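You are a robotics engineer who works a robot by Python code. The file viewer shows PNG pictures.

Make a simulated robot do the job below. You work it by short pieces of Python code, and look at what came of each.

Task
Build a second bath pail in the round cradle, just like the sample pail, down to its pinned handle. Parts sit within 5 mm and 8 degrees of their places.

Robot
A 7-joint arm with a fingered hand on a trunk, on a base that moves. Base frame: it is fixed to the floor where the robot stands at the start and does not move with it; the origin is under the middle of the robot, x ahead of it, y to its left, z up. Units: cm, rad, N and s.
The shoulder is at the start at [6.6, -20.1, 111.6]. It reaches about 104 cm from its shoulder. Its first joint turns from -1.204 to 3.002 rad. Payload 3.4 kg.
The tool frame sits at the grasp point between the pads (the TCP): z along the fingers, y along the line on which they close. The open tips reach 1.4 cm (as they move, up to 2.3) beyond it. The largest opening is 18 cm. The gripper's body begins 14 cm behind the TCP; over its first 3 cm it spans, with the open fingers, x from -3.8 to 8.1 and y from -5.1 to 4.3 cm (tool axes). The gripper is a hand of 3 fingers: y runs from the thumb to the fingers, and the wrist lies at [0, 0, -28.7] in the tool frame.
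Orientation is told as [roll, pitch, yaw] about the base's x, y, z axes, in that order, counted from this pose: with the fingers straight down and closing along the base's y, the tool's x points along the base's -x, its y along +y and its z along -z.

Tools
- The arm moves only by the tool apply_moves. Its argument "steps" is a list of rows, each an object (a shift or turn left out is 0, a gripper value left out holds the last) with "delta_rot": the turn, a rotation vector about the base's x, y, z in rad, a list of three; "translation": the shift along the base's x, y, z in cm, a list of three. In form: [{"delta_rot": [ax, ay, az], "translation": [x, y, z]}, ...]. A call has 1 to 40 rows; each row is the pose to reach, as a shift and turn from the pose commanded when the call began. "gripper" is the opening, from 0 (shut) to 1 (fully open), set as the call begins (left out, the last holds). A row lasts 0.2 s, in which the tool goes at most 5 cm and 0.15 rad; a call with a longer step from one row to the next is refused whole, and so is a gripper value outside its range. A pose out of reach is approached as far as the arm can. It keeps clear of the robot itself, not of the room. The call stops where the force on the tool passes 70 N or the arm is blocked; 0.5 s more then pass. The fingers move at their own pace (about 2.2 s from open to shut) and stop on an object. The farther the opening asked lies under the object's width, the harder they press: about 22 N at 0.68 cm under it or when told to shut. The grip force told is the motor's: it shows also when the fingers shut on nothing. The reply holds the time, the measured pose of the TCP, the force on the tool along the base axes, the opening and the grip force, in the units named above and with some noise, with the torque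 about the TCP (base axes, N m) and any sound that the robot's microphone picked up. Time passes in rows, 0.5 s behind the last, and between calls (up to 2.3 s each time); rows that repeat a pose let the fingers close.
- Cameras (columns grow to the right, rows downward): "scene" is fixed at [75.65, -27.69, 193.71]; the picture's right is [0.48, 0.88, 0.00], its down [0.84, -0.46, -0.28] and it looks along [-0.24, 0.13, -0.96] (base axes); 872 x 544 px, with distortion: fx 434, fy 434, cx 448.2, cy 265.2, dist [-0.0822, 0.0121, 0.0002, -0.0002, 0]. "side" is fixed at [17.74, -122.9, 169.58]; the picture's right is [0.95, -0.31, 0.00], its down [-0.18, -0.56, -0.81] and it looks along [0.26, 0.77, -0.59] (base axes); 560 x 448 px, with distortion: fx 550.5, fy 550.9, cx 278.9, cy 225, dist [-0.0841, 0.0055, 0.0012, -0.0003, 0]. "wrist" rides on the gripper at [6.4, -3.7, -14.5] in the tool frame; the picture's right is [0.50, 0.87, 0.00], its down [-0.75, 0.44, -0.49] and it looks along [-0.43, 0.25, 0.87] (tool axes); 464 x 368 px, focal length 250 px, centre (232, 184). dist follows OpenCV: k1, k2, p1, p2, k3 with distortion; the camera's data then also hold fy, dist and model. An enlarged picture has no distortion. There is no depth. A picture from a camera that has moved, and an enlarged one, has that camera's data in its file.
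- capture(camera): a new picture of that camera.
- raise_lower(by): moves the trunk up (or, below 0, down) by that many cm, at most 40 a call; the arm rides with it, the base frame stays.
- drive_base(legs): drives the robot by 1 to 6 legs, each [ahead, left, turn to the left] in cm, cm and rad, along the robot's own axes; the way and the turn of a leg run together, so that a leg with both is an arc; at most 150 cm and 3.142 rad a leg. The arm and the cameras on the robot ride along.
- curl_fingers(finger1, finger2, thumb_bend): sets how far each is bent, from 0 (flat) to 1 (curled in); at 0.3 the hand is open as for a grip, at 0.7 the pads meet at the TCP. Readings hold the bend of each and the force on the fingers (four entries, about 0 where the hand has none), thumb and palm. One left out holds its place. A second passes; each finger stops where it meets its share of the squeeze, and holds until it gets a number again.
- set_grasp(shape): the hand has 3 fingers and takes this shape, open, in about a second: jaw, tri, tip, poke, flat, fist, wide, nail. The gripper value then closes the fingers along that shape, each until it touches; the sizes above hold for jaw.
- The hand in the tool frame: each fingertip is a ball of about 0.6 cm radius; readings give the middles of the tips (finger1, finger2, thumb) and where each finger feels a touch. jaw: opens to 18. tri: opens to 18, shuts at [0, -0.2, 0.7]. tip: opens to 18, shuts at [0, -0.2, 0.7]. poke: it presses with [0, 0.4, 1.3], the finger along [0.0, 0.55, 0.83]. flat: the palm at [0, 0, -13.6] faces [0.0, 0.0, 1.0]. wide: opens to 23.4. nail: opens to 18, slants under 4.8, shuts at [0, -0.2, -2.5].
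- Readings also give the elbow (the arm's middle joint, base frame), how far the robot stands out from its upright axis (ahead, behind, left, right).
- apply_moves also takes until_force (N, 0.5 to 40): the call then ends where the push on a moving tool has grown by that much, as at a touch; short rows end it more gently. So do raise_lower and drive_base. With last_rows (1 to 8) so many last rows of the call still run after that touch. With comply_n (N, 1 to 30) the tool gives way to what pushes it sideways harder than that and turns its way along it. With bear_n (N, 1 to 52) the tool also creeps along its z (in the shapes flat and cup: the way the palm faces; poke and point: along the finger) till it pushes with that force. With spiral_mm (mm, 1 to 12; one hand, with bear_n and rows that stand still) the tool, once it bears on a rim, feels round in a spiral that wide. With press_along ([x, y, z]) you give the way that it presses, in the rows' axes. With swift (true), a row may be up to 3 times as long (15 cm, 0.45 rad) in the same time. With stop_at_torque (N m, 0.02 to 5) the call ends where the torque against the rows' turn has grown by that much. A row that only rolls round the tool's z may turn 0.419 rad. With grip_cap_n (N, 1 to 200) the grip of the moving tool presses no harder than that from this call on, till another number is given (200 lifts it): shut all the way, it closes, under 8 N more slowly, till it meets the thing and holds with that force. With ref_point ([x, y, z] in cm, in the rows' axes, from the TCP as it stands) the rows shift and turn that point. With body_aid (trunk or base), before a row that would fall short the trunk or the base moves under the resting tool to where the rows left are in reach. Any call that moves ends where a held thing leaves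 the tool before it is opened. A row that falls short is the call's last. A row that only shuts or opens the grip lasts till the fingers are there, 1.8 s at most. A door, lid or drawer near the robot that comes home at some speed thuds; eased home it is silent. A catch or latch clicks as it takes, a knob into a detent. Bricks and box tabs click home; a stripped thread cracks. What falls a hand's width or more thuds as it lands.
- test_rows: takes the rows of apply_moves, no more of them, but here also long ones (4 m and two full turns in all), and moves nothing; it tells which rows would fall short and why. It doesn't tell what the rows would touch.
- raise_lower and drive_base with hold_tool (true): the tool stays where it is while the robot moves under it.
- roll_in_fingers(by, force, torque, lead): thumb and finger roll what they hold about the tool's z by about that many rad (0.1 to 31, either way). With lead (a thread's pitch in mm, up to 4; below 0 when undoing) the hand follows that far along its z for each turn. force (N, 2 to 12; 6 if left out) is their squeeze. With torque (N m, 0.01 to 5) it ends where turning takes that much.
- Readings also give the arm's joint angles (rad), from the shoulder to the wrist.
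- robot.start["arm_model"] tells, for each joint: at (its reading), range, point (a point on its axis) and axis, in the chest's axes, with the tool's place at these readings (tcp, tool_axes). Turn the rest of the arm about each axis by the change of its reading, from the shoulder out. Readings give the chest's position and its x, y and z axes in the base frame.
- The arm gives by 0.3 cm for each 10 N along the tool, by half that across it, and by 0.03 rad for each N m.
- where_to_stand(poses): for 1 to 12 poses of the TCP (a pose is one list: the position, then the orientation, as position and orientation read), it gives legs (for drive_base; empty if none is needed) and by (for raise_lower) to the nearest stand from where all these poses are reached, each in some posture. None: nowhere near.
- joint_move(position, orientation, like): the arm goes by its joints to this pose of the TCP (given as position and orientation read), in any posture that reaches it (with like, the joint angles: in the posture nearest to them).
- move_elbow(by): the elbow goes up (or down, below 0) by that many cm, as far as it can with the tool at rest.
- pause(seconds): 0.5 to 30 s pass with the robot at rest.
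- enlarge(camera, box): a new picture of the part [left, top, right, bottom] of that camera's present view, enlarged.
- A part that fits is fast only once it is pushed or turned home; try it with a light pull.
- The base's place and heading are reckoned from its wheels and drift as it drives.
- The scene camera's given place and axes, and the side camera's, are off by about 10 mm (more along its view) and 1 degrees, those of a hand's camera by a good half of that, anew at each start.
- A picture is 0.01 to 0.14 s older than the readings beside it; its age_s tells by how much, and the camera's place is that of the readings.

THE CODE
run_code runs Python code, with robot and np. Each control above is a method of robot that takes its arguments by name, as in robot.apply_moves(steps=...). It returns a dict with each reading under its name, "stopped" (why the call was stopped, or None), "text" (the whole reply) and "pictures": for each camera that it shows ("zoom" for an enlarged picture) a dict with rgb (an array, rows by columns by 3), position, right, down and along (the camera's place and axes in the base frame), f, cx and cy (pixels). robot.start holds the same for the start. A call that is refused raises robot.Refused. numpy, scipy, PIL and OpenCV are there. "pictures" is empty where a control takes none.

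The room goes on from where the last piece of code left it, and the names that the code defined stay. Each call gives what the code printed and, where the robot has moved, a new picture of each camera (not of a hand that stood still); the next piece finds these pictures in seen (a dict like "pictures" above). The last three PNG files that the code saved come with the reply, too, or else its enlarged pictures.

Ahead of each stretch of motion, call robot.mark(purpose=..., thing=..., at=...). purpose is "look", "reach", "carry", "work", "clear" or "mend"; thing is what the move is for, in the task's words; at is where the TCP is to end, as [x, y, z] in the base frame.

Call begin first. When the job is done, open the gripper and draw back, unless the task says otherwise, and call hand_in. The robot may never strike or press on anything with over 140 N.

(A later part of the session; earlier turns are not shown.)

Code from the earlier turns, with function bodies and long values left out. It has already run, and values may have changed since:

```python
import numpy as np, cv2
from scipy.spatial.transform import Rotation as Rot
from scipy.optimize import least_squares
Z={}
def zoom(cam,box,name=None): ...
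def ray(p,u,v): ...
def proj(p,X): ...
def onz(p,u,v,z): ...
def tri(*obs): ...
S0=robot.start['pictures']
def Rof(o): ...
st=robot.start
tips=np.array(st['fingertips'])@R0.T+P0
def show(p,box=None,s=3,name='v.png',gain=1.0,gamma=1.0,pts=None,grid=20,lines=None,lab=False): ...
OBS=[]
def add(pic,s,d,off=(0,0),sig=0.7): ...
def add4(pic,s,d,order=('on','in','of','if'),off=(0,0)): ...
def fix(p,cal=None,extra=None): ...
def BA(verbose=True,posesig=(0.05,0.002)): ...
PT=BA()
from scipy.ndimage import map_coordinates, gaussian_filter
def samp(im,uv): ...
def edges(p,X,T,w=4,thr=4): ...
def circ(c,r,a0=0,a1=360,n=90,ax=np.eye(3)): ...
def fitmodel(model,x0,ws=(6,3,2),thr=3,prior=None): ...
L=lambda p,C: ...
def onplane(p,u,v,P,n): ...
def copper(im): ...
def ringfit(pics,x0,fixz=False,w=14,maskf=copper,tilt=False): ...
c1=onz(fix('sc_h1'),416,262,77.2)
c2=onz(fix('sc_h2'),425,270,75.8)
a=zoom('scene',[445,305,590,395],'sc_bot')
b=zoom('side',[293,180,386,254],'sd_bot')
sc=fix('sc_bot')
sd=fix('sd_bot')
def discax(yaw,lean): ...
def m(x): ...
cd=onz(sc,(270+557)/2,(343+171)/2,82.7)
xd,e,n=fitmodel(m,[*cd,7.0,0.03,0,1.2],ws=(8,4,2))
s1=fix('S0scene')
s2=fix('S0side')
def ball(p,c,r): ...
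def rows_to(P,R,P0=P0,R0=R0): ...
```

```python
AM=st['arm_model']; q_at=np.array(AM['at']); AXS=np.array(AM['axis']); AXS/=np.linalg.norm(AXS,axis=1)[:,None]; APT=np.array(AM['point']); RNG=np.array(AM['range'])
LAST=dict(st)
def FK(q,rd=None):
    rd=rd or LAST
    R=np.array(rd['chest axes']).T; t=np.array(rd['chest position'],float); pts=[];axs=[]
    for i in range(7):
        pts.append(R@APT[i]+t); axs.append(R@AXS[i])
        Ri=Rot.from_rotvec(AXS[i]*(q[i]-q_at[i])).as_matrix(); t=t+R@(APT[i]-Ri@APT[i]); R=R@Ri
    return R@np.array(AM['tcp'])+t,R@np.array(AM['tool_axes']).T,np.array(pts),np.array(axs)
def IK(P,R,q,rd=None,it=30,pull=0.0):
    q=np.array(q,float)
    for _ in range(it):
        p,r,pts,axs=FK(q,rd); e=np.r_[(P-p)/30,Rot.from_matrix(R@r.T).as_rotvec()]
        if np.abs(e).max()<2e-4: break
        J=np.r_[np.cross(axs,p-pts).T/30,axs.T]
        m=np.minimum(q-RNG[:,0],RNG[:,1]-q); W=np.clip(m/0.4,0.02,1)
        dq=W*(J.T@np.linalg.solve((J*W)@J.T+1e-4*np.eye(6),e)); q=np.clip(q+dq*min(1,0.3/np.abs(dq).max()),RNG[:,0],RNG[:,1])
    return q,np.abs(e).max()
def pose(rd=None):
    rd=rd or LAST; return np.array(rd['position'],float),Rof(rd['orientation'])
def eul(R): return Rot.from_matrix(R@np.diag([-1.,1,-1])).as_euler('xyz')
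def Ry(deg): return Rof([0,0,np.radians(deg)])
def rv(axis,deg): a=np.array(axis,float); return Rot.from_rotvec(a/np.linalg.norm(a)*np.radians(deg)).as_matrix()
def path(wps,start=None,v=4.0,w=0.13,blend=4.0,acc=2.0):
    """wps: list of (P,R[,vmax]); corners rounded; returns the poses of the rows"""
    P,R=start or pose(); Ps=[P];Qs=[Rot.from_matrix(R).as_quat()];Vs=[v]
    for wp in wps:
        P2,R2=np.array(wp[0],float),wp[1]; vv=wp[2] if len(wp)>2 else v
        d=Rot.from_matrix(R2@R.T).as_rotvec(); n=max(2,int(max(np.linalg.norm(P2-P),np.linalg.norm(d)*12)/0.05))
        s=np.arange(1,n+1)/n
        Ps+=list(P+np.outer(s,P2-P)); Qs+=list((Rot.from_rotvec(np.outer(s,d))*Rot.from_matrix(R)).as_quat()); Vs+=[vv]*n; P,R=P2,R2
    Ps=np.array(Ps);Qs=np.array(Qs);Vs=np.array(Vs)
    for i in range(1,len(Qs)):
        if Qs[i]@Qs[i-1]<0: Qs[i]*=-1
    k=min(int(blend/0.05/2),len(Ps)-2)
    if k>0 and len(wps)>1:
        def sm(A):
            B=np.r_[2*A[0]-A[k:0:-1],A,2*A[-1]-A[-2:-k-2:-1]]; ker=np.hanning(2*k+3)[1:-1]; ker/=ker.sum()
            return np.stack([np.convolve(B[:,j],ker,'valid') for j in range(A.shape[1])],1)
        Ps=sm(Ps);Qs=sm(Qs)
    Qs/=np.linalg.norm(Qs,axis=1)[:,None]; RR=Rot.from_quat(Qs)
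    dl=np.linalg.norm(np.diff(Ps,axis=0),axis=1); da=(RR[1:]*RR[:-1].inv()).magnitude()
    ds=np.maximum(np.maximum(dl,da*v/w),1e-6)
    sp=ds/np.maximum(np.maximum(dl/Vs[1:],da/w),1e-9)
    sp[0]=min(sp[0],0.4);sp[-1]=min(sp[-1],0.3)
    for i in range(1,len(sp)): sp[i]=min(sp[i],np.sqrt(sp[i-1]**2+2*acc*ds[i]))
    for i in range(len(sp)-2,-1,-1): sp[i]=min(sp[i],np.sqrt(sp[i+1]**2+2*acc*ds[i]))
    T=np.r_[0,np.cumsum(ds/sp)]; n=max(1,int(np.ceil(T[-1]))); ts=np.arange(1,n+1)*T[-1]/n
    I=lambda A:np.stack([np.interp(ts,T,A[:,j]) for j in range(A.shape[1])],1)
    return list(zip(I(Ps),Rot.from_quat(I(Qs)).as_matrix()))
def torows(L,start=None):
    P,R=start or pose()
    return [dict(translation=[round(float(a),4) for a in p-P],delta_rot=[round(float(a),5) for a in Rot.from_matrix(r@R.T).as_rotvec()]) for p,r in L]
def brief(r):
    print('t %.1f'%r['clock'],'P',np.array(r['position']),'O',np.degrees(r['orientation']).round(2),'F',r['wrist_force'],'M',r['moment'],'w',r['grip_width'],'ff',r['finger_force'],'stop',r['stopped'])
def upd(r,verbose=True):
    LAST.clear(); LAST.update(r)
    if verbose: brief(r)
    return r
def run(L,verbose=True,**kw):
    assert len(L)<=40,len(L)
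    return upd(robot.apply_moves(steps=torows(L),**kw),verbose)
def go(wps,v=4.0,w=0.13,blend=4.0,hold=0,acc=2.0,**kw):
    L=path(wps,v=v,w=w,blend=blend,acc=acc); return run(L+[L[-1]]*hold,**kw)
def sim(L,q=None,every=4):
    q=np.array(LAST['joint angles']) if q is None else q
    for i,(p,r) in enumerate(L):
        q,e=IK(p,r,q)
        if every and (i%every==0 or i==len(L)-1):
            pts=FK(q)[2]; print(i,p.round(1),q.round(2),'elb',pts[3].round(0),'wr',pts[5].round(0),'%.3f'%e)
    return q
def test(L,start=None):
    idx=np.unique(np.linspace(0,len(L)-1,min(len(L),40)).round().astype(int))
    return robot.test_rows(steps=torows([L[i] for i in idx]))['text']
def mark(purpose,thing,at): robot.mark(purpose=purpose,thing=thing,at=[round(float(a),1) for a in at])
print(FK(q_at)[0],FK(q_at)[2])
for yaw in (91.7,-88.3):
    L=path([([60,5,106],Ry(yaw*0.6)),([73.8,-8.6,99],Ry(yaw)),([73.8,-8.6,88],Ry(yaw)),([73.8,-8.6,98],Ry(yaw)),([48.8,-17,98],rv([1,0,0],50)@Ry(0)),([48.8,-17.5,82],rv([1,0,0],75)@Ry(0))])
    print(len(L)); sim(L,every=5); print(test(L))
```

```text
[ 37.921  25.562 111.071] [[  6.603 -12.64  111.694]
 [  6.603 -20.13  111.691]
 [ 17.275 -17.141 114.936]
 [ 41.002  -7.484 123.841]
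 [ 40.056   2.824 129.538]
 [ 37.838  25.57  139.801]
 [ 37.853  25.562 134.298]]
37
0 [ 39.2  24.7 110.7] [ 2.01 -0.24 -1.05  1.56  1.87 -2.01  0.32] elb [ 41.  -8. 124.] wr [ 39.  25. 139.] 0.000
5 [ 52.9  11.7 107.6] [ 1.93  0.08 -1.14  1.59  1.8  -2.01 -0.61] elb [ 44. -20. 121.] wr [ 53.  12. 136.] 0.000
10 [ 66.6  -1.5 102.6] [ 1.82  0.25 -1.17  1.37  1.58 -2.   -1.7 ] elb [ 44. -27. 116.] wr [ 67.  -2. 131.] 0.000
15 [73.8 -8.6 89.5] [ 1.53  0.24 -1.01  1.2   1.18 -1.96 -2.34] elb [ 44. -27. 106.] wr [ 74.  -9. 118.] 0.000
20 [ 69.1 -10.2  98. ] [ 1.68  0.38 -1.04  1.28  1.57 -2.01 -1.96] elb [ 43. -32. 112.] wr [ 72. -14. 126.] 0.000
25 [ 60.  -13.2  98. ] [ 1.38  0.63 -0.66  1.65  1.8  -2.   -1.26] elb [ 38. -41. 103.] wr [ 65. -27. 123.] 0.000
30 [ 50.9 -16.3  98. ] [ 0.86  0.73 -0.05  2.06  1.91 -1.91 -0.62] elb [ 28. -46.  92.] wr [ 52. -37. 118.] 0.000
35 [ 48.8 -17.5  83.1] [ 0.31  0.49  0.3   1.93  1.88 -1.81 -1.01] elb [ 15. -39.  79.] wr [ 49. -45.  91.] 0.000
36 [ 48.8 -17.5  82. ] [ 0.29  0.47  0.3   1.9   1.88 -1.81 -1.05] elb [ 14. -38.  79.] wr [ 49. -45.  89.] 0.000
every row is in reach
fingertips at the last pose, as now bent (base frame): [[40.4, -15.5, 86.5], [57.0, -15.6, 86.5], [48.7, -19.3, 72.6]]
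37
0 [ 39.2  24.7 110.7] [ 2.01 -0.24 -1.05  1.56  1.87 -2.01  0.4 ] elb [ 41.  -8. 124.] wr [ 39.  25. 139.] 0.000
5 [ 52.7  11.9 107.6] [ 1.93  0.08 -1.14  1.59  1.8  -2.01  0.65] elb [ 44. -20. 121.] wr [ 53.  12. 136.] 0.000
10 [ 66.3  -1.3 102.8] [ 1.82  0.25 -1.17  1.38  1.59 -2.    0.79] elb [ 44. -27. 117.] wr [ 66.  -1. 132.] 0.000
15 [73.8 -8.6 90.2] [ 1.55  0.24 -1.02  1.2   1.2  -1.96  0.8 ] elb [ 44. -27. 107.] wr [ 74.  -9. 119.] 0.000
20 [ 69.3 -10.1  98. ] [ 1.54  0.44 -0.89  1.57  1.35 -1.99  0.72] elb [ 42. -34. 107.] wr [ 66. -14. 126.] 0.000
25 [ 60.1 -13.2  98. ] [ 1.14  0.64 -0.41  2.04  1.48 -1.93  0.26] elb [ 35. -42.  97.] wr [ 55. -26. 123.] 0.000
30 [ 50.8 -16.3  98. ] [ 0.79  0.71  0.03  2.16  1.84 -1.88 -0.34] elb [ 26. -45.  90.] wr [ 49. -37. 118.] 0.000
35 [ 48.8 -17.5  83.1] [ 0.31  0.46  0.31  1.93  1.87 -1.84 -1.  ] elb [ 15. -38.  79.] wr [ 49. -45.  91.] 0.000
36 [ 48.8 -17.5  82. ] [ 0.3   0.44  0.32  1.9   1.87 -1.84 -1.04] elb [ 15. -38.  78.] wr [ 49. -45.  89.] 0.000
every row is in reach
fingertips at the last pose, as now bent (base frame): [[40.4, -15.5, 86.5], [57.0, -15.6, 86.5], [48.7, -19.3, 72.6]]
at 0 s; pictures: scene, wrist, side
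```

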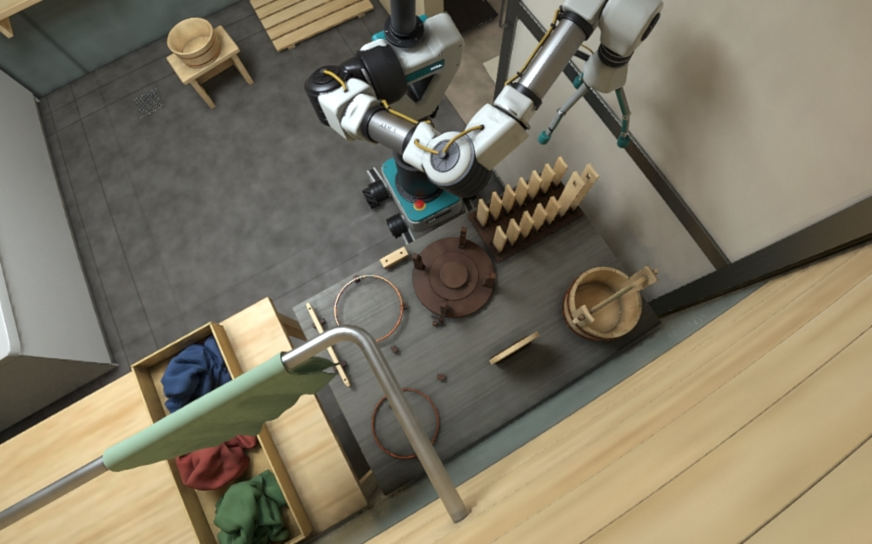

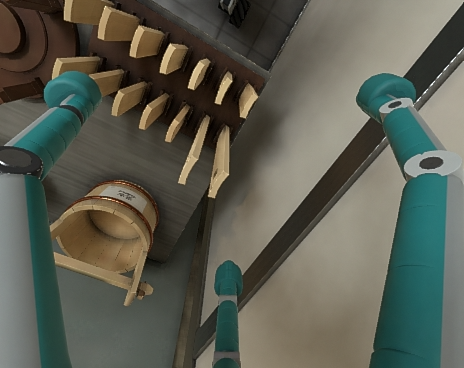

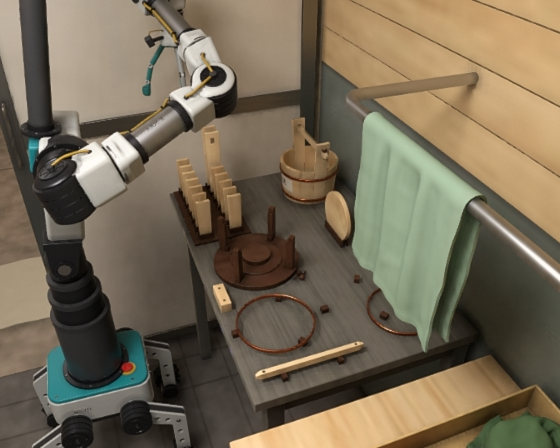

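```python
mark('reach','bottom of the pail',[73.8,-8.6,88.3])
r=go([([66,-2,106],Ry(70)),([73.8,-8.6,96],Ry(91.7))],blend=10,gripper=0.25)
print(r['text'])
def snap(name,cam='wrist'):
    p=robot.capture(camera=cam)['pictures'][cam]; p['cam']=cam; Z[name]=p; return p
p=zoom('wrist',[0,0,464,368],'w1')
show(fix('w1'),s=2.5,name='a.png',pts=proj(fix('w1'),np.array(list(PT.values()))),grid=50)
```

```text
t 3.9 P [73.79 -8.77 95.78] O [ 0.11 -0.29 91.67] F [-0.3, -0.1, -0.3] M [0.03, 0.05, 0.01] w 4.42 ff 0.0 stop None
clock: 3.9
position: [73.79, -8.77, 95.78]
orientation: [0.002, -0.005, 1.6]
wrist_force: [-0.3, -0.1, -0.3]
moment: [0.03, 0.05, 0.01]
grip_width: 4.42
finger_force: 0.0
shape: jaw
bend: [0.6, 0.6, 0.6]
finger forces: [0.0, 0.0, 0.0, 0.0, 0.0, 0.0]
fingertips: [[2.48, 1.42, 0.73], [-2.53, 1.38, 0.67], [-0.02, -2.78, 0.65]]
joint angles: [1.915, 0.323, -1.539, 1.189, 1.705, -1.721, -2.292]
elbow: [43.41, -29.35, 119.2]
joints allow a turn about the tool's z of: [5.411, -0.698]
trunk travel left (down, up): [-22.5, 31.7]
robot x, y, heading: [-0.07, -0.16, 0.006]
stands out: [81.6, 25.6, 23.9, 37.0]
chest position: [5.1, -0.41, 112.24]
chest axes: [[0.9876, 0.0004, -0.1568], [0.0, 1.0, 0.0029], [0.1568, -0.0029, 0.9876]]
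at 4 s; pictures: scene, wrist, side, a.png
```

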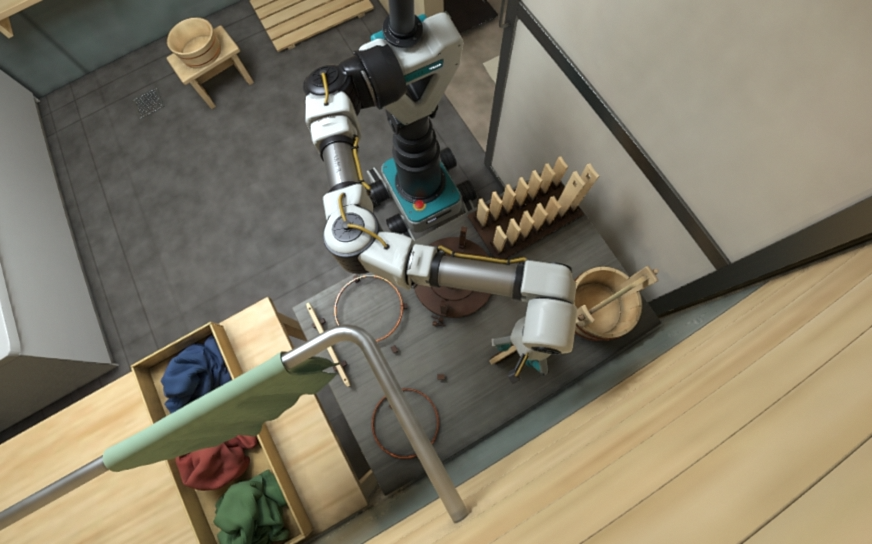

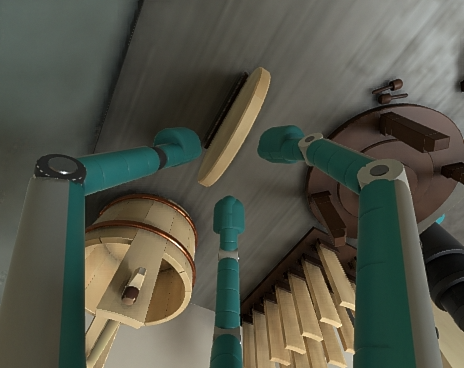

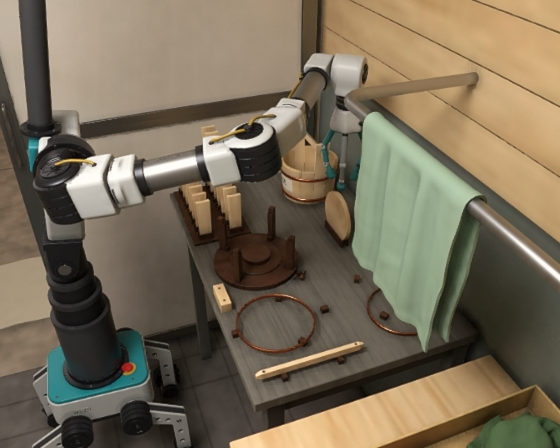

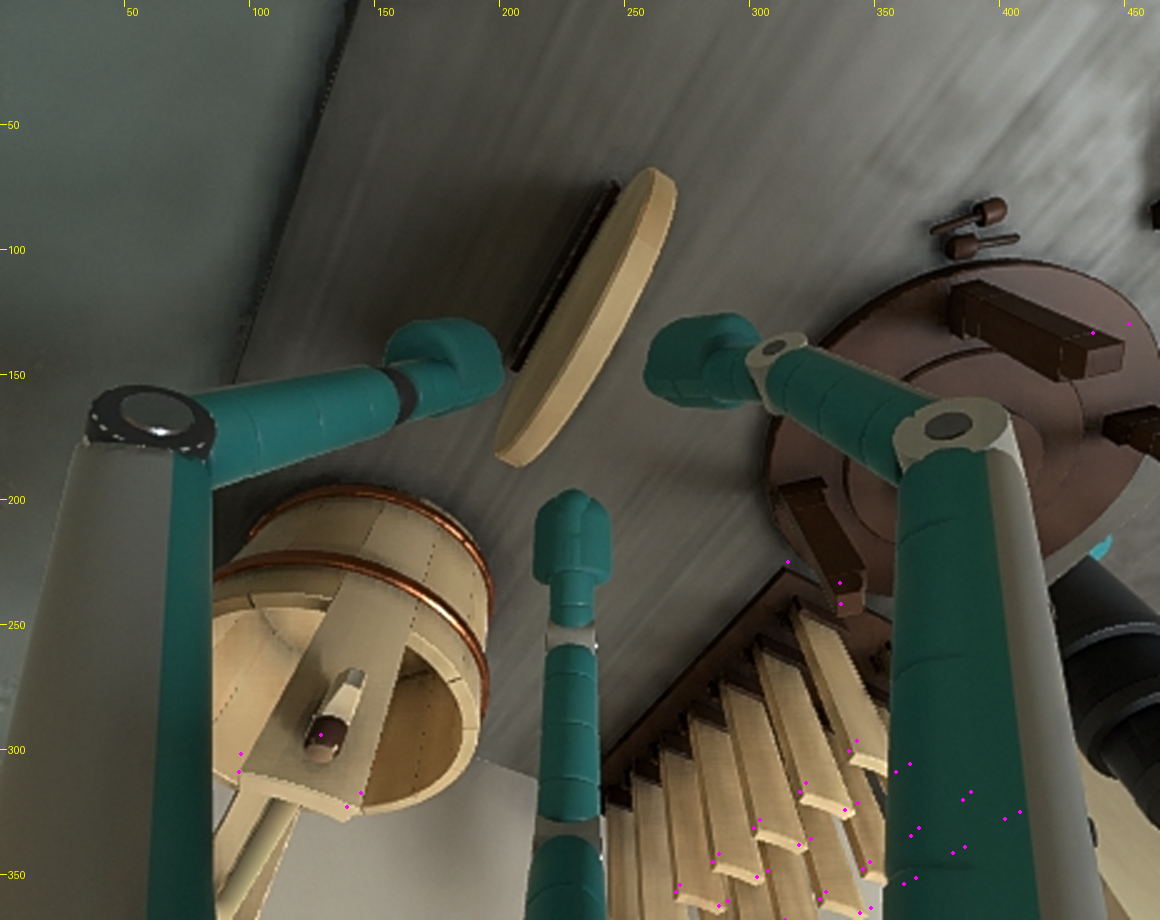

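```python
allP=np.array(list(PT.values()))
a=zoom('wrist',[255,215,385,368],'w1_rack'); show(fix('w1_rack'),s=3,name='a.png',pts=proj(fix('w1_rack'),allP),grid=50,gain=1.3)
b=zoom('wrist',[364,70,464,170],'w1_c'); show(fix('w1_c'),s=2.5,name='b.png',pts=proj(fix('w1_c'),allP),grid=50,gain=2)
c=zoom('wrist',[80,250,180,340],'w1_s'); show(fix('w1_s'),s=2,name='c.png',pts=proj(fix('w1_s'),allP),grid=50,gain=1.4)
```

```text
at 4 s; pictures: a.png, b.png, c.png
```

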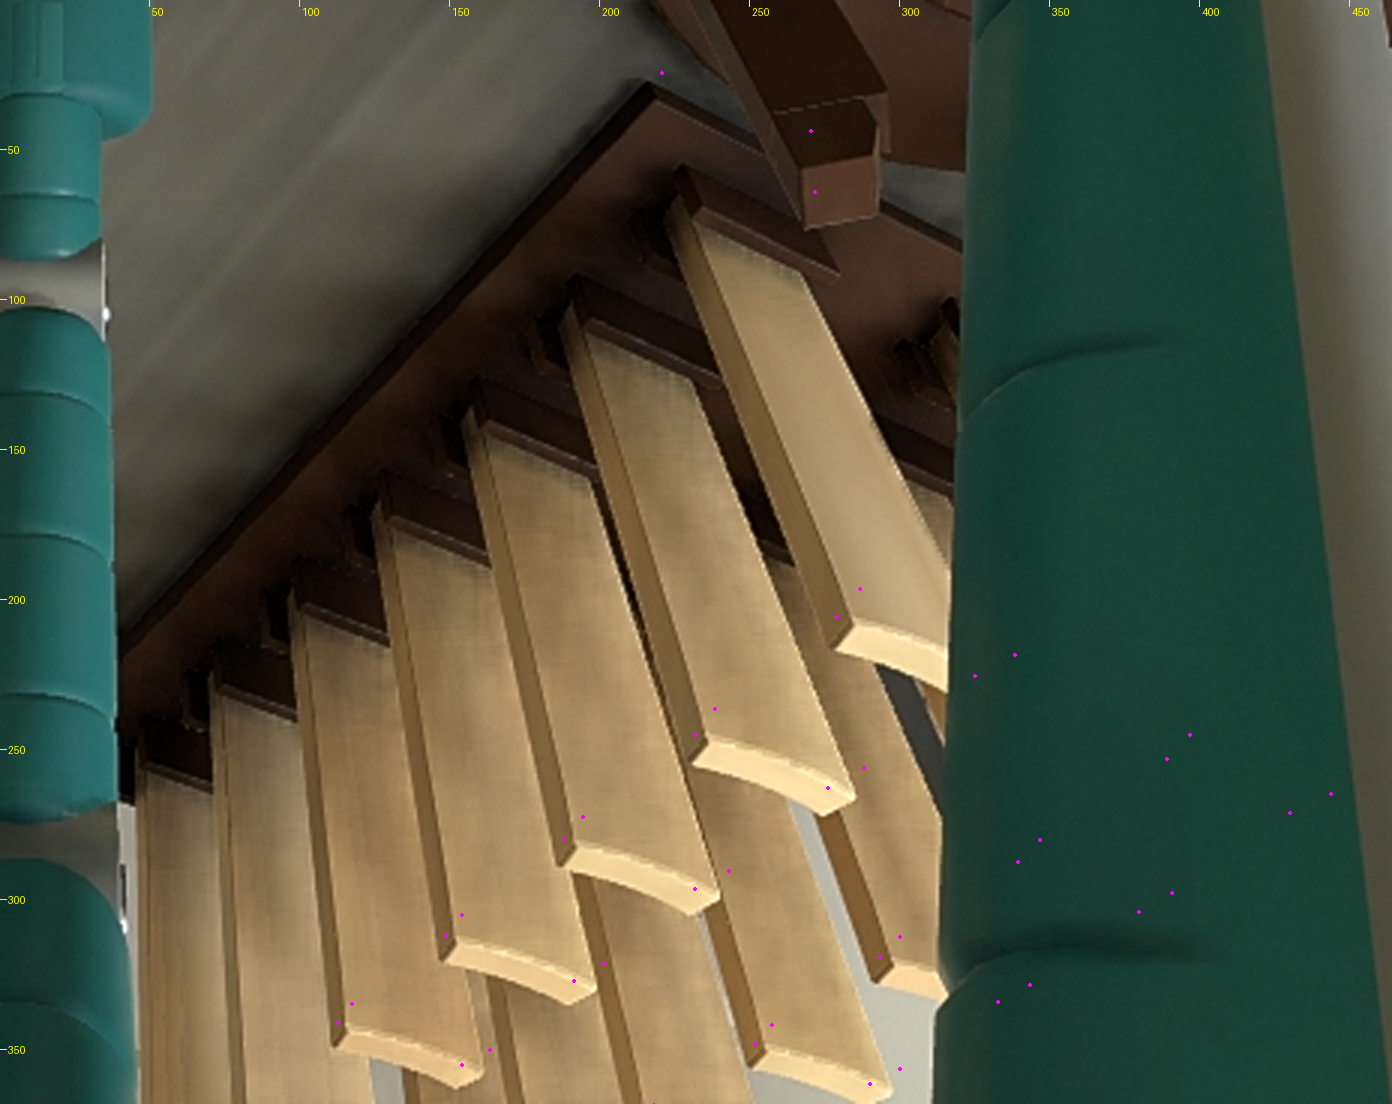

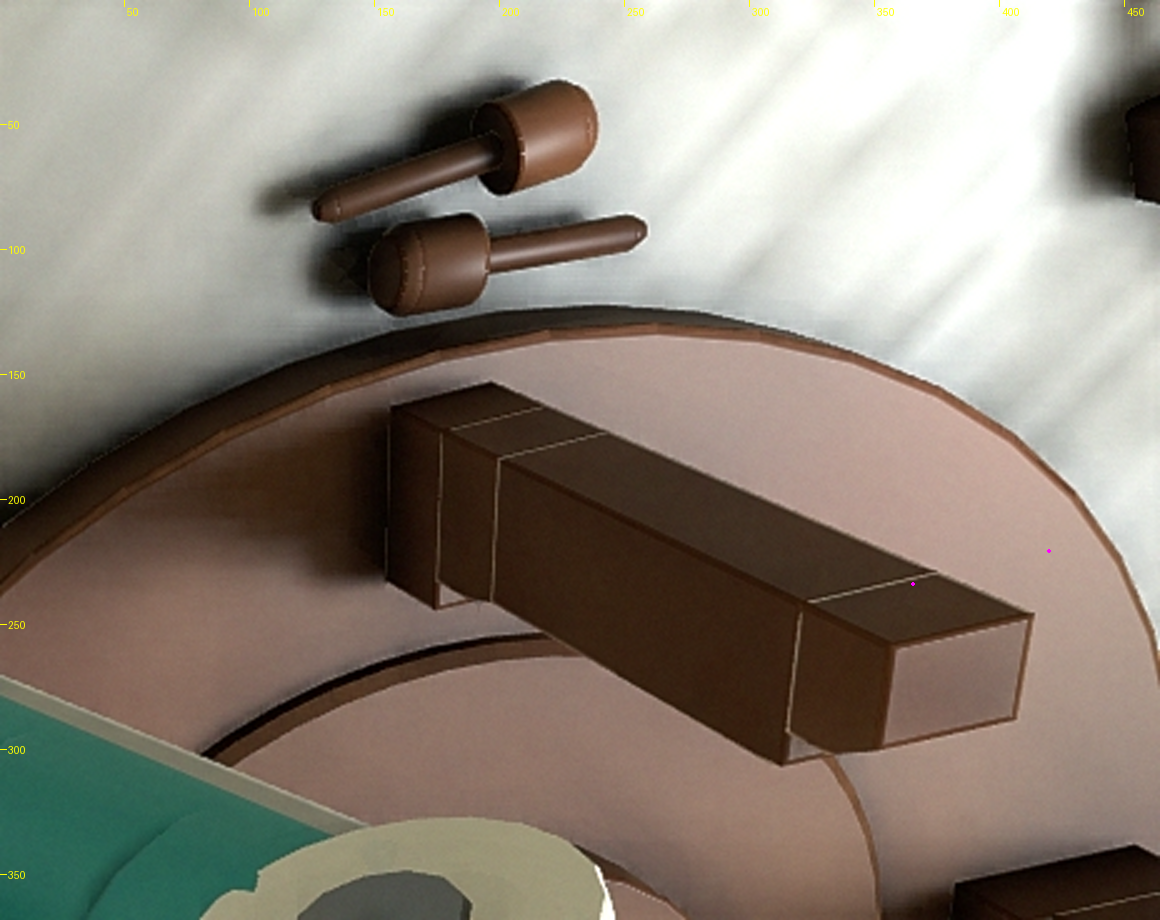

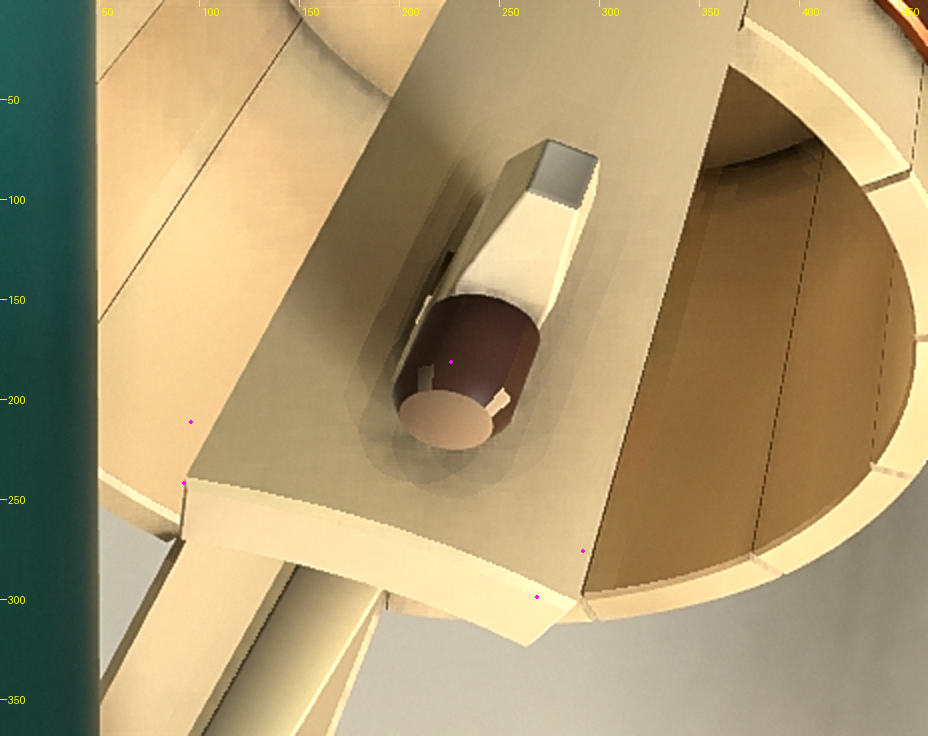

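```python
add4('w1_rack',3,dict(B0=[None,None,(855,621),(833,650)],B1=[(856,798),(822,816),(710,737),(691,764)],B2=[(720,897),(690,916),(578,843),(558,866)],B3=[(597,987),(569,1005),(458,938),(441,960)],B4=[(483,1072),(457,1089),(348,1027),(333,1047)],A1=[None,None,(894,964),(873,982)],A2=[(893,1091),None,(768,1047),(749,1067)]))
add('w1_rack',3,dict(Pb1=(805,230),Pb2=(801,169),Rk1=(655,99)))
add('w1_c',2.5,dict(Pc1=(892,645),Pc2=(1034,613)),sig=1.0)
add4('w1_s',2,dict(SR=[(580,599),(526,647),(187,478),(183,539)]))
add('w1_s',2,dict(SRpin=(446,419)),sig=1.0)
old=dict(PT); PT=BA()
for k in ['A0on','A6on','B0on','B6on','Pb1','Pc1','Pd1','Hh1','Hh2','SRon']: print(k,PT[k],PT[k]-old[k])
```

```text
scene [-0.685  0.115  1.178] [ 0.436 -0.29   0.093] sd [0.233 0.198 0.463] [0.076 0.101 0.155]
side [-0.863  0.128 -0.702] [0.409 0.538 0.929] sd [0.438 0.346 0.623] [0.065 0.134 0.109]
wrist [-0.416 -0.065 -0.485] [ 0.51   0.841 -0.495] sd [0.134 0.215 0.327] [0.095 0.126 0.16 ]
sc_cr2 7 rms 2.94 [('Pc1', np.float64(5.0)), ('Pc2', np.float64(4.7)), ('Rk1', np.float64(2.9))]
sc_han 9 rms 0.66 []
sc_pail 9 rms 1.16 [('SRif', np.float64(2.5))]
sc_rack 60 rms 3.77 [('A1on', np.float64(3.0)), ('A1of', np.float64(12.3)), ('A1if', np.float64(12.5)), ('A2on', np.float64(10.2)), ('A2of', np.float64(10.5)), ('A2if', np.float64(10.7)), ('B0of', np.float64(3.8)), ('B0if', np.float64(3.6)), ('B1on', np.float64(4.0)), ('B1in', np.float64(4.3)), ('B1of', np.float64(4.1)), ('B1if', np.float64(3.7)), ('B2on', np.float64(1.9)), ('B2in', np.float64(2.1)), ('B2of', np.float64(2.2)), ('B2if', np.float64(2.1)), ('B3on', np.float64(2.9)), ('B3in', np.float64(3.2)), ('B3of', np.float64(2.6)), ('B3if', np.float64(2.4)), ('B4on', np.float64(3.1)), ('B4in', np.float64(3.5)), ('B4of', np.float64(3.3)), ('B4if',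 np.float64(2.9))]
sd_cr 7 rms 2.53 [('Pc1', np.float64(3.8)), ('Pc2', np.float64(4.8))]
sd_han 9 rms 0.73 []
sd_pail 9 rms 2.19 [('SRin', np.float64(1.9)), ('SRof', np.float64(3.5)), ('SRif', np.float64(3.0)), ('SRpin', np.float64(3.5))]
sd_rack 48 rms 2.41 [('A1if', np.float64(6.4)), ('A1of', np.float64(7.5)), ('A2on', np.float64(5.8)), ('A2if', np.float64(5.8)), ('A2of', np.float64(6.5)), ('B2if', np.float64(1.9)), ('B2of', np.float64(2.1)), ('B3in', np.float64(2.2)), ('B3on', np.float64(2.0)), ('B3if', np.float64(2.2)), ('B3of', np.float64(2.5)), ('B4in', np.float64(2.1)), ('B4on', np.float64(2.0)), ('B4if', np.float64(2.2)), ('B4of', np.float64(2.1))]
sd_tall 10 rms 0.69 []
w0_pail 12 rms 1.38 [('B5if', np.float64(1.9)), ('B6if', np.float64(1.9))]
w0_rack 36 rms 3.16 [('A1on', np.float64(2.6)), ('A1of', np.float64(7.6)), ('A1if', np.float64(7.3)), ('A2on', np.float64(6.0)), ('A2of', np.float64(6.1)), ('A2if', np.float64(6.0)), ('B2on', np.float64(3.5)), ('B2in', np.float64(3.9)), ('B2of', np.float64(3.3)), ('B2if', np.float64(3.4)), ('B3on', np.float64(2.8)), ('B3in', np.float64(2.8)), ('B3of', np.float64(3.3)), ('B3if', np.float64(3.1)), ('B4on', np.float64(2.8)), ('B4in', np.float64(2.7)), ('B4of', np.float64(2.9)), ('B4if', np.float64(3.2))]
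w1_c 2 rms 11.90 [('Pc1', np.float64(11.8)), ('Pc2', np.float64(12.0))]
w1_rack 26 rms 16.18 [('B0of', np.float64(5.5)), ('B0if', np.float64(5.4)), ('B1on', np.float64(6.6)), ('B1in', np.float64(7.5)), ('B1of', np.float64(6.4)), ('B1if', np.float64(6.3)), ('B2on', np.float64(8.9)), ('B2in', np.float64(9.6)), ('B2of', np.float64(8.5)), ('B2if', np.float64(8.0)), ('B3on', np.float64(9.9)), ('B3in', np.float64(10.5)), ('B3of', np.float64(9.6)), ('B3if', np.float64(9.3)), ('B4on', np.float64(10.5)), ('B4in', np.float64(10.9)), ('B4of', np.float64(10.3)), ('B4if', np.float64(10.2)), ('A1of', np.float64(35.9)), ('A1if', np.float64(35.0)), ('A2on', np.float64(30.8)), ('A2of', np.float64(31.2)), ('A2if', np.float64(31.0)), ('Pb1', np.float64(1.9)), ('Pb2', np.float64(2.3)), ('Rk1', np.float64(5.1))]
w1_s 5 rms 1.91 [('SRif', np.float64(1.9)), ('SRpin', np.float64(3.3))]
pt sd [0.134 0.146 0.375]
E [[ 0.001 -0.013  0.021]
 [-0.011  0.012 -0.025]] [[-0.343 -0.518  0.786]
 [ 0.399  0.61  -0.84 ]]
A0on [36.068  1.777 88.826] [-0.275 -0.105  0.439]
A6on [35.477 27.06  88.812] [-0.087 -0.169  0.49 ]
B0on [44.885  1.984 88.779] [-0.287 -0.174  0.427]
B6on [44.146 27.279 98.199] [-0.09  -0.278  0.446]
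Pb1 [55.329 -4.246 87.483] [-0.346 -0.23   0.291]
Pc1 [ 56.771 -19.596  87.436] [-0.324 -0.301  0.243]
Pd1 [ 40.425 -19.791  87.49 ] [-0.435 -0.046  0.298]
Hh1 [ 38.018 -50.856  78.924] [-0.671  0.016  0.283]
Hh2 [ 59.393 -50.369  78.908] [-0.697 -0.137  0.274]
SRon [72.911  6.513 97.428] [-0.288 -0.423  0.427]
at 4 s; pictures: none, as the robot has not moved
```

```python
ren={'A1':'A2','A2':'A3'}
OBS[:]=[(o[0],ren[o[1][:2]]+o[1][2:],*o[2:]) if o[0]=='w1_rack' and o[1][:2] in ren else o for o in OBS]
PT=BA()
for k in ['A0on','A6on','B0on','B6on','Pb1','Pc1','Pd1','Hh1','Hh2','SRon']: print(k,PT[k],PT[k]-old[k])
tp=np.array(LAST['fingertips'])@pose()[1].T+pose()[0]
show(fix('w1'),s=2,name='c.png',lines=[ball(fix('w1'),t,.6) for t in tp],grid=50)
b=zoom('side',[293,120,386,194],'sd_h1b'); b=zoom('side',[293,150,386,224],'sd_h1b');show(fix('sd_h1b'),s=2,name='b.png',lines=[ball(fix('sd_h1b'),t,.6) for t in tp],grid=50)
```

```text
scene [ 0.09  -0.396  1.598] [ 0.156 -0.417 -0.438] sd [0.232 0.197 0.462] [0.076 0.102 0.156]
side [-0.009 -0.213  0.463] [0.391 0.214 0.419] sd [0.437 0.345 0.62 ] [0.065 0.134 0.109]
wrist [ 0.254  0.063 -0.26 ] [ 0.457 -0.079 -0.386] sd [0.135 0.215 0.327] [0.095 0.127 0.16 ]
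sc_cr2 7 rms 0.59 []
sc_han 9 rms 0.50 []
sc_pail 9 rms 0.72 []
sc_rack 60 rms 0.67 []
sd_cr 7 rms 0.44 []
sd_han 9 rms 0.55 []
sd_pail 9 rms 0.80 []
sd_rack 48 rms 0.62 []
sd_tall 10 rms 0.61 []
w0_pail 12 rms 0.73 []
w0_rack 36 rms 0.47 []
w1_c 2 rms 0.70 []
w1_rack 26 rms 0.46 []
w1_s 5 rms 0.55 []
pt sd [0.134 0.145 0.375]
E [[ 0.     0.022 -0.028]
 [ 0.005 -0.021  0.026]] [[ 0.045  0.009 -0.049]
 [ 0.005 -0.017  0.007]]
A0on [36.223  2.081 88.671] [-0.12   0.199  0.284]
A6on [35.378 27.279 88.606] [-0.186  0.05   0.284]
B0on [45.     2.381 88.64 ] [-0.172  0.223  0.288]
B6on [43.986 27.641 97.972] [-0.25   0.084  0.219]
Pb1 [55.462 -3.71  87.494] [-0.212  0.307  0.302]
Pc1 [ 56.93  -18.911  87.487] [-0.165  0.384  0.294]
Pd1 [ 40.776 -19.412  87.491] [-0.084  0.333  0.3  ]
Hh1 [ 38.712 -50.366  78.991] [0.024 0.506 0.35 ]
Hh2 [ 59.99  -49.668  78.986] [-0.101  0.564  0.353]
SRon [72.836  7.213 97.22 ] [-0.363  0.276  0.218]
at 4 s; pictures: c.png, b.png
```

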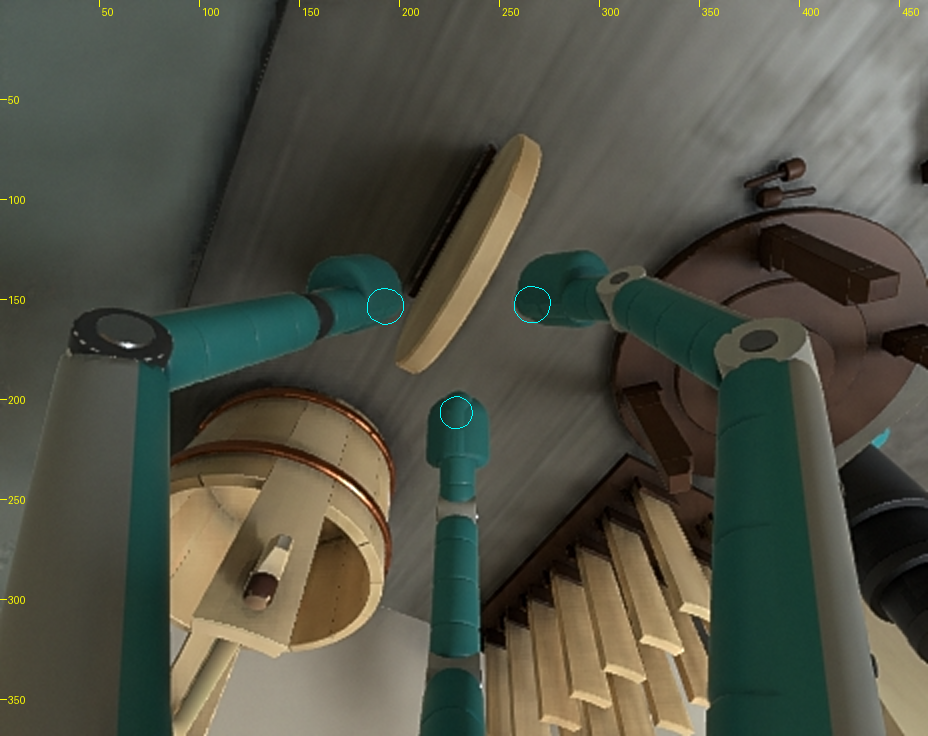

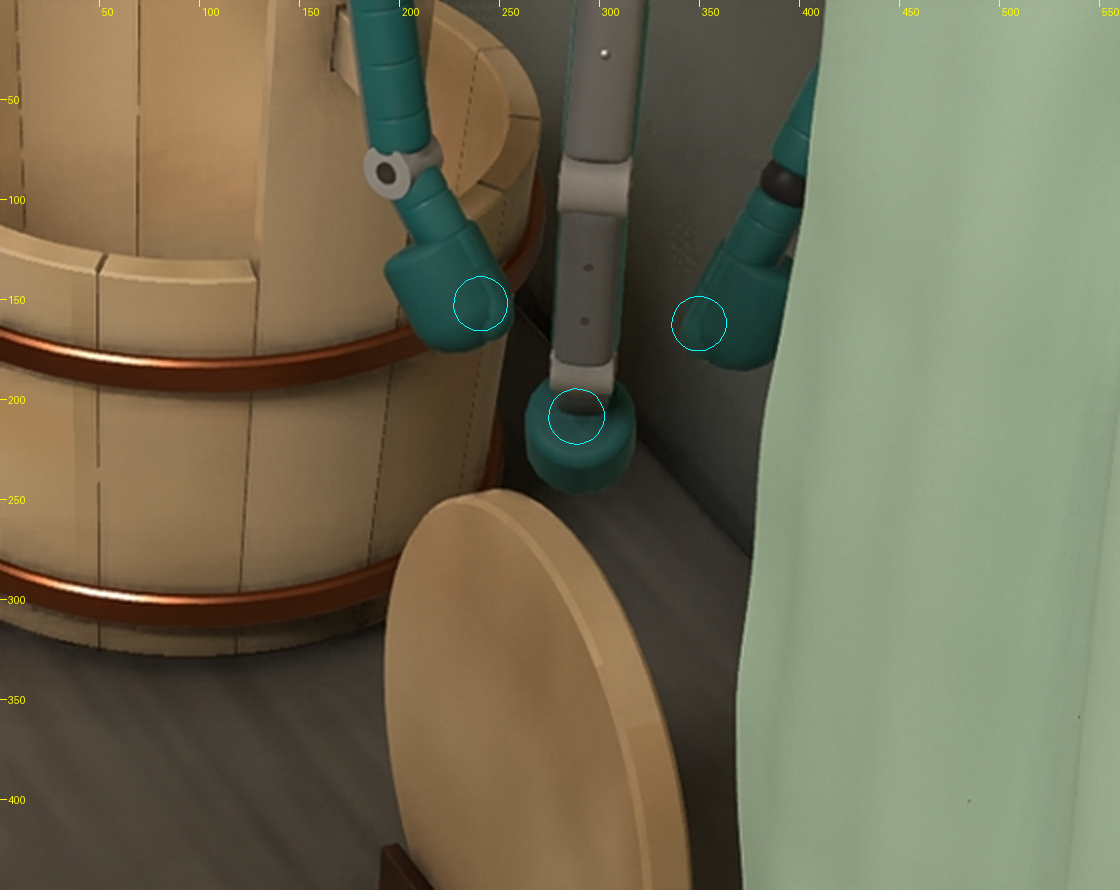

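```python
def mdisc(x):
    ax=discax(x[4],x[5]); c=x[:3]; t=x[6]
    return [('sd_bot',*circ(c-ax[2]*t/2,x[3]-0.1,-10,90,ax=ax)),('sd_bot',*circ(c+ax[2]*(t/2-0.1),x[3],100,200,ax=ax)),
            ('sc_bot',*circ(c-ax[2]*t/2,x[3]-0.1,20,160,ax=ax)),('sc_bot',*circ(c+ax[2]*t/2,x[3]-0.1,-10,10,n=10,ax=ax)),
            ('sc_bot',np.array([c+ax[2]*k+x[3]*(np.cos(.2)*ax[0]+np.sin(.2)*ax[1]) for k in np.linspace(-.3,.3,10)]),np.tile(ax[2],(10,1))),
            ('sc_bot',np.array([c+ax[2]*k+x[3]*(-np.cos(.1)*ax[0]-np.sin(.1)*ax[1]) for k in np.linspace(-.3,.3,10)]),np.tile(ax[2],(10,1))),
            ('sc_bot',*circ(c+ax[2]*t/2,x[3]-0.1,150,220,n=30,ax=ax))]
x0=xd.copy(); x0[:3]+=[-0.22,0.37,0.26]
xd,e,n=fitmodel(mdisc,x0,ws=(5,3,2)); print(xd,e,n)
Rg=Ry(90+np.degrees(xd[4])); Pg=xd[:3]+[0,0,7.1-1.8+0.7]+0.4*Rg[:,1]
print(Pg)
r=go([(Pg,Rg)],v=2.5)
r=run([pose()]*2,gripper=0.0)
print(r['text'])
```

```text
[73.487 -8.225 82.869  7.063  0.031  0.002  1.182] 0.20123119004104062 293
[73.087 -8.238 88.869]
t 6.3 P [73.11 -8.17 89.12] O [-0.17  0.06 91.79] F [-0.8, -1.3, 0.0] M [-0.04, 0.01, -0.02] w 4.42 ff 0.0 stop None
t 8.2 P [73.11 -8.15 89.07] O [-0.17  0.06 91.79] F [-0.5, 0.4, -0.1] M [-0.01, 0.01, 0.01] w 1.27 ff 22.0 stop None
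clock: 8.2
position: [73.11, -8.15, 89.07]
orientation: [-0.003, 0.001, 1.602]
wrist_force: [-0.5, 0.4, -0.1]
mean force: [0.07, 0.01, 0.29]
moment: [-0.01, 0.01, 0.01]
grip_width: 1.27
finger_force: 22.0
shape: jaw
bend: [0.7, 0.7, 0.66]
finger forces: [20.5, 21.1, 0.0, 0.1, 22.9, 0.0]
fingertips: [[0.4, 0.61, 0.45], [-0.25, 0.61, 0.67], [0.02, -1.32, 0.62]]
touch: [[0.27, 0.35, 0.6], [-0.14, 0.33, 0.57], [0.01, -1.0, 0.59]]
joint angles: [1.848, 0.358, -1.6, 1.293, 1.67, -1.613, -2.238]
elbow: [43.71, -30.48, 116.03]
joints allow a turn about the tool's z of: [5.236, -0.698]
trunk travel left (down, up): [-22.5, 31.7]
robot x, y, heading: [-0.07, -0.16, 0.006]
stands out: [80.1, 25.6, 23.9, 38.2]
chest position: [5.12, -0.37, 112.04]
chest axes: [[0.9874, 0.0005, -0.1585], [0.0, 1.0, 0.003], [0.1585, -0.0029, 0.9874]]
at 8 s; pictures: scene, wrist, side
```

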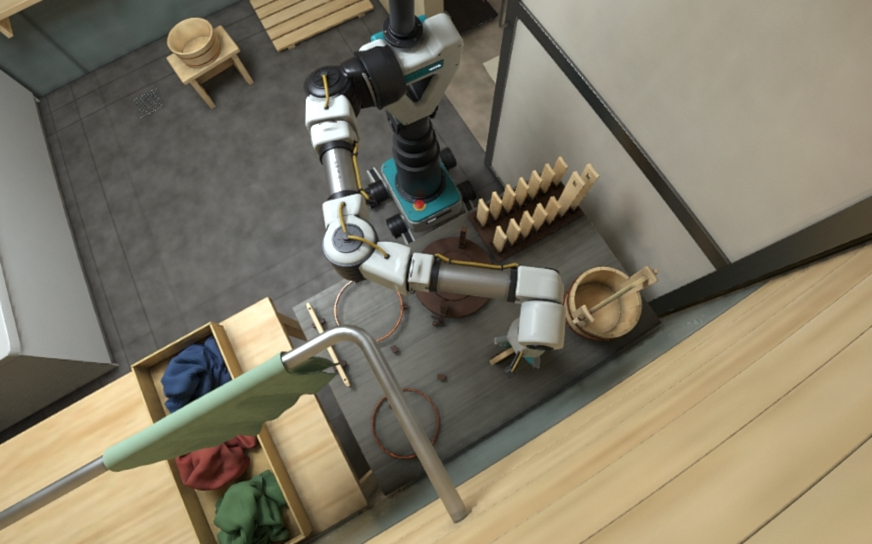

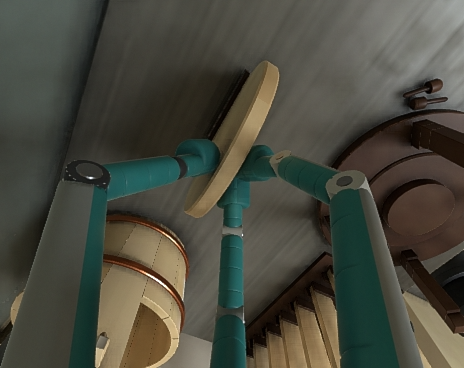

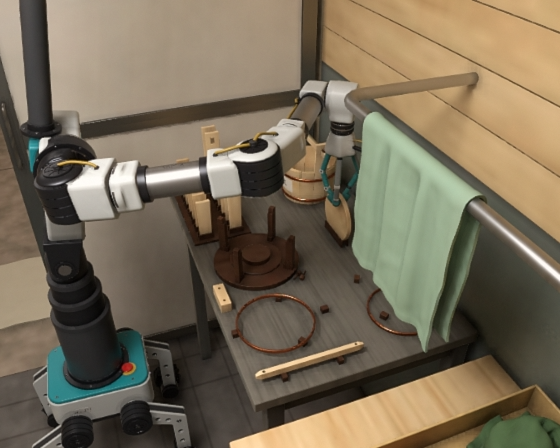

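```python
CMD=[np.array([73.8,-8.6,96])+Pg-np.array([73.79,-8.77,95.78]),pose()[1]]
print(CMD)
tp=np.array(LAST['fingertips'])@pose()[1].T+pose()[0]
b=zoom('side',[293,140,386,230],'sd_h2b');show(fix('sd_h2b'),s=2.3,name='b.png',lines=[ball(fix('sd_h2b'),t,.6) for t in tp],grid=50,gain=1.3)
a=zoom('wrist',[170,100,300,230],'w2_g');show(fix('w2_g'),s=2.3,name='a.png',lines=[ball(fix('w2_g'),t,.6) for t in tp],grid=50,gain=1.3)
c=zoom('wrist',[310,70,464,330],'w2_c');show(fix('w2_c'),s=3,name='c.png',pts=proj(fix('w2_c'),np.array(list(PT.values()))),grid=50,gain=2)
```

```text
[array([73.097, -8.068, 89.089]), array([[ 0.031, -1.   ,  0.003],
       [-1.   , -0.031, -0.001],
       [ 0.001, -0.003, -1.   ]])]
at 8 s; pictures: b.png, a.png, c.png
```

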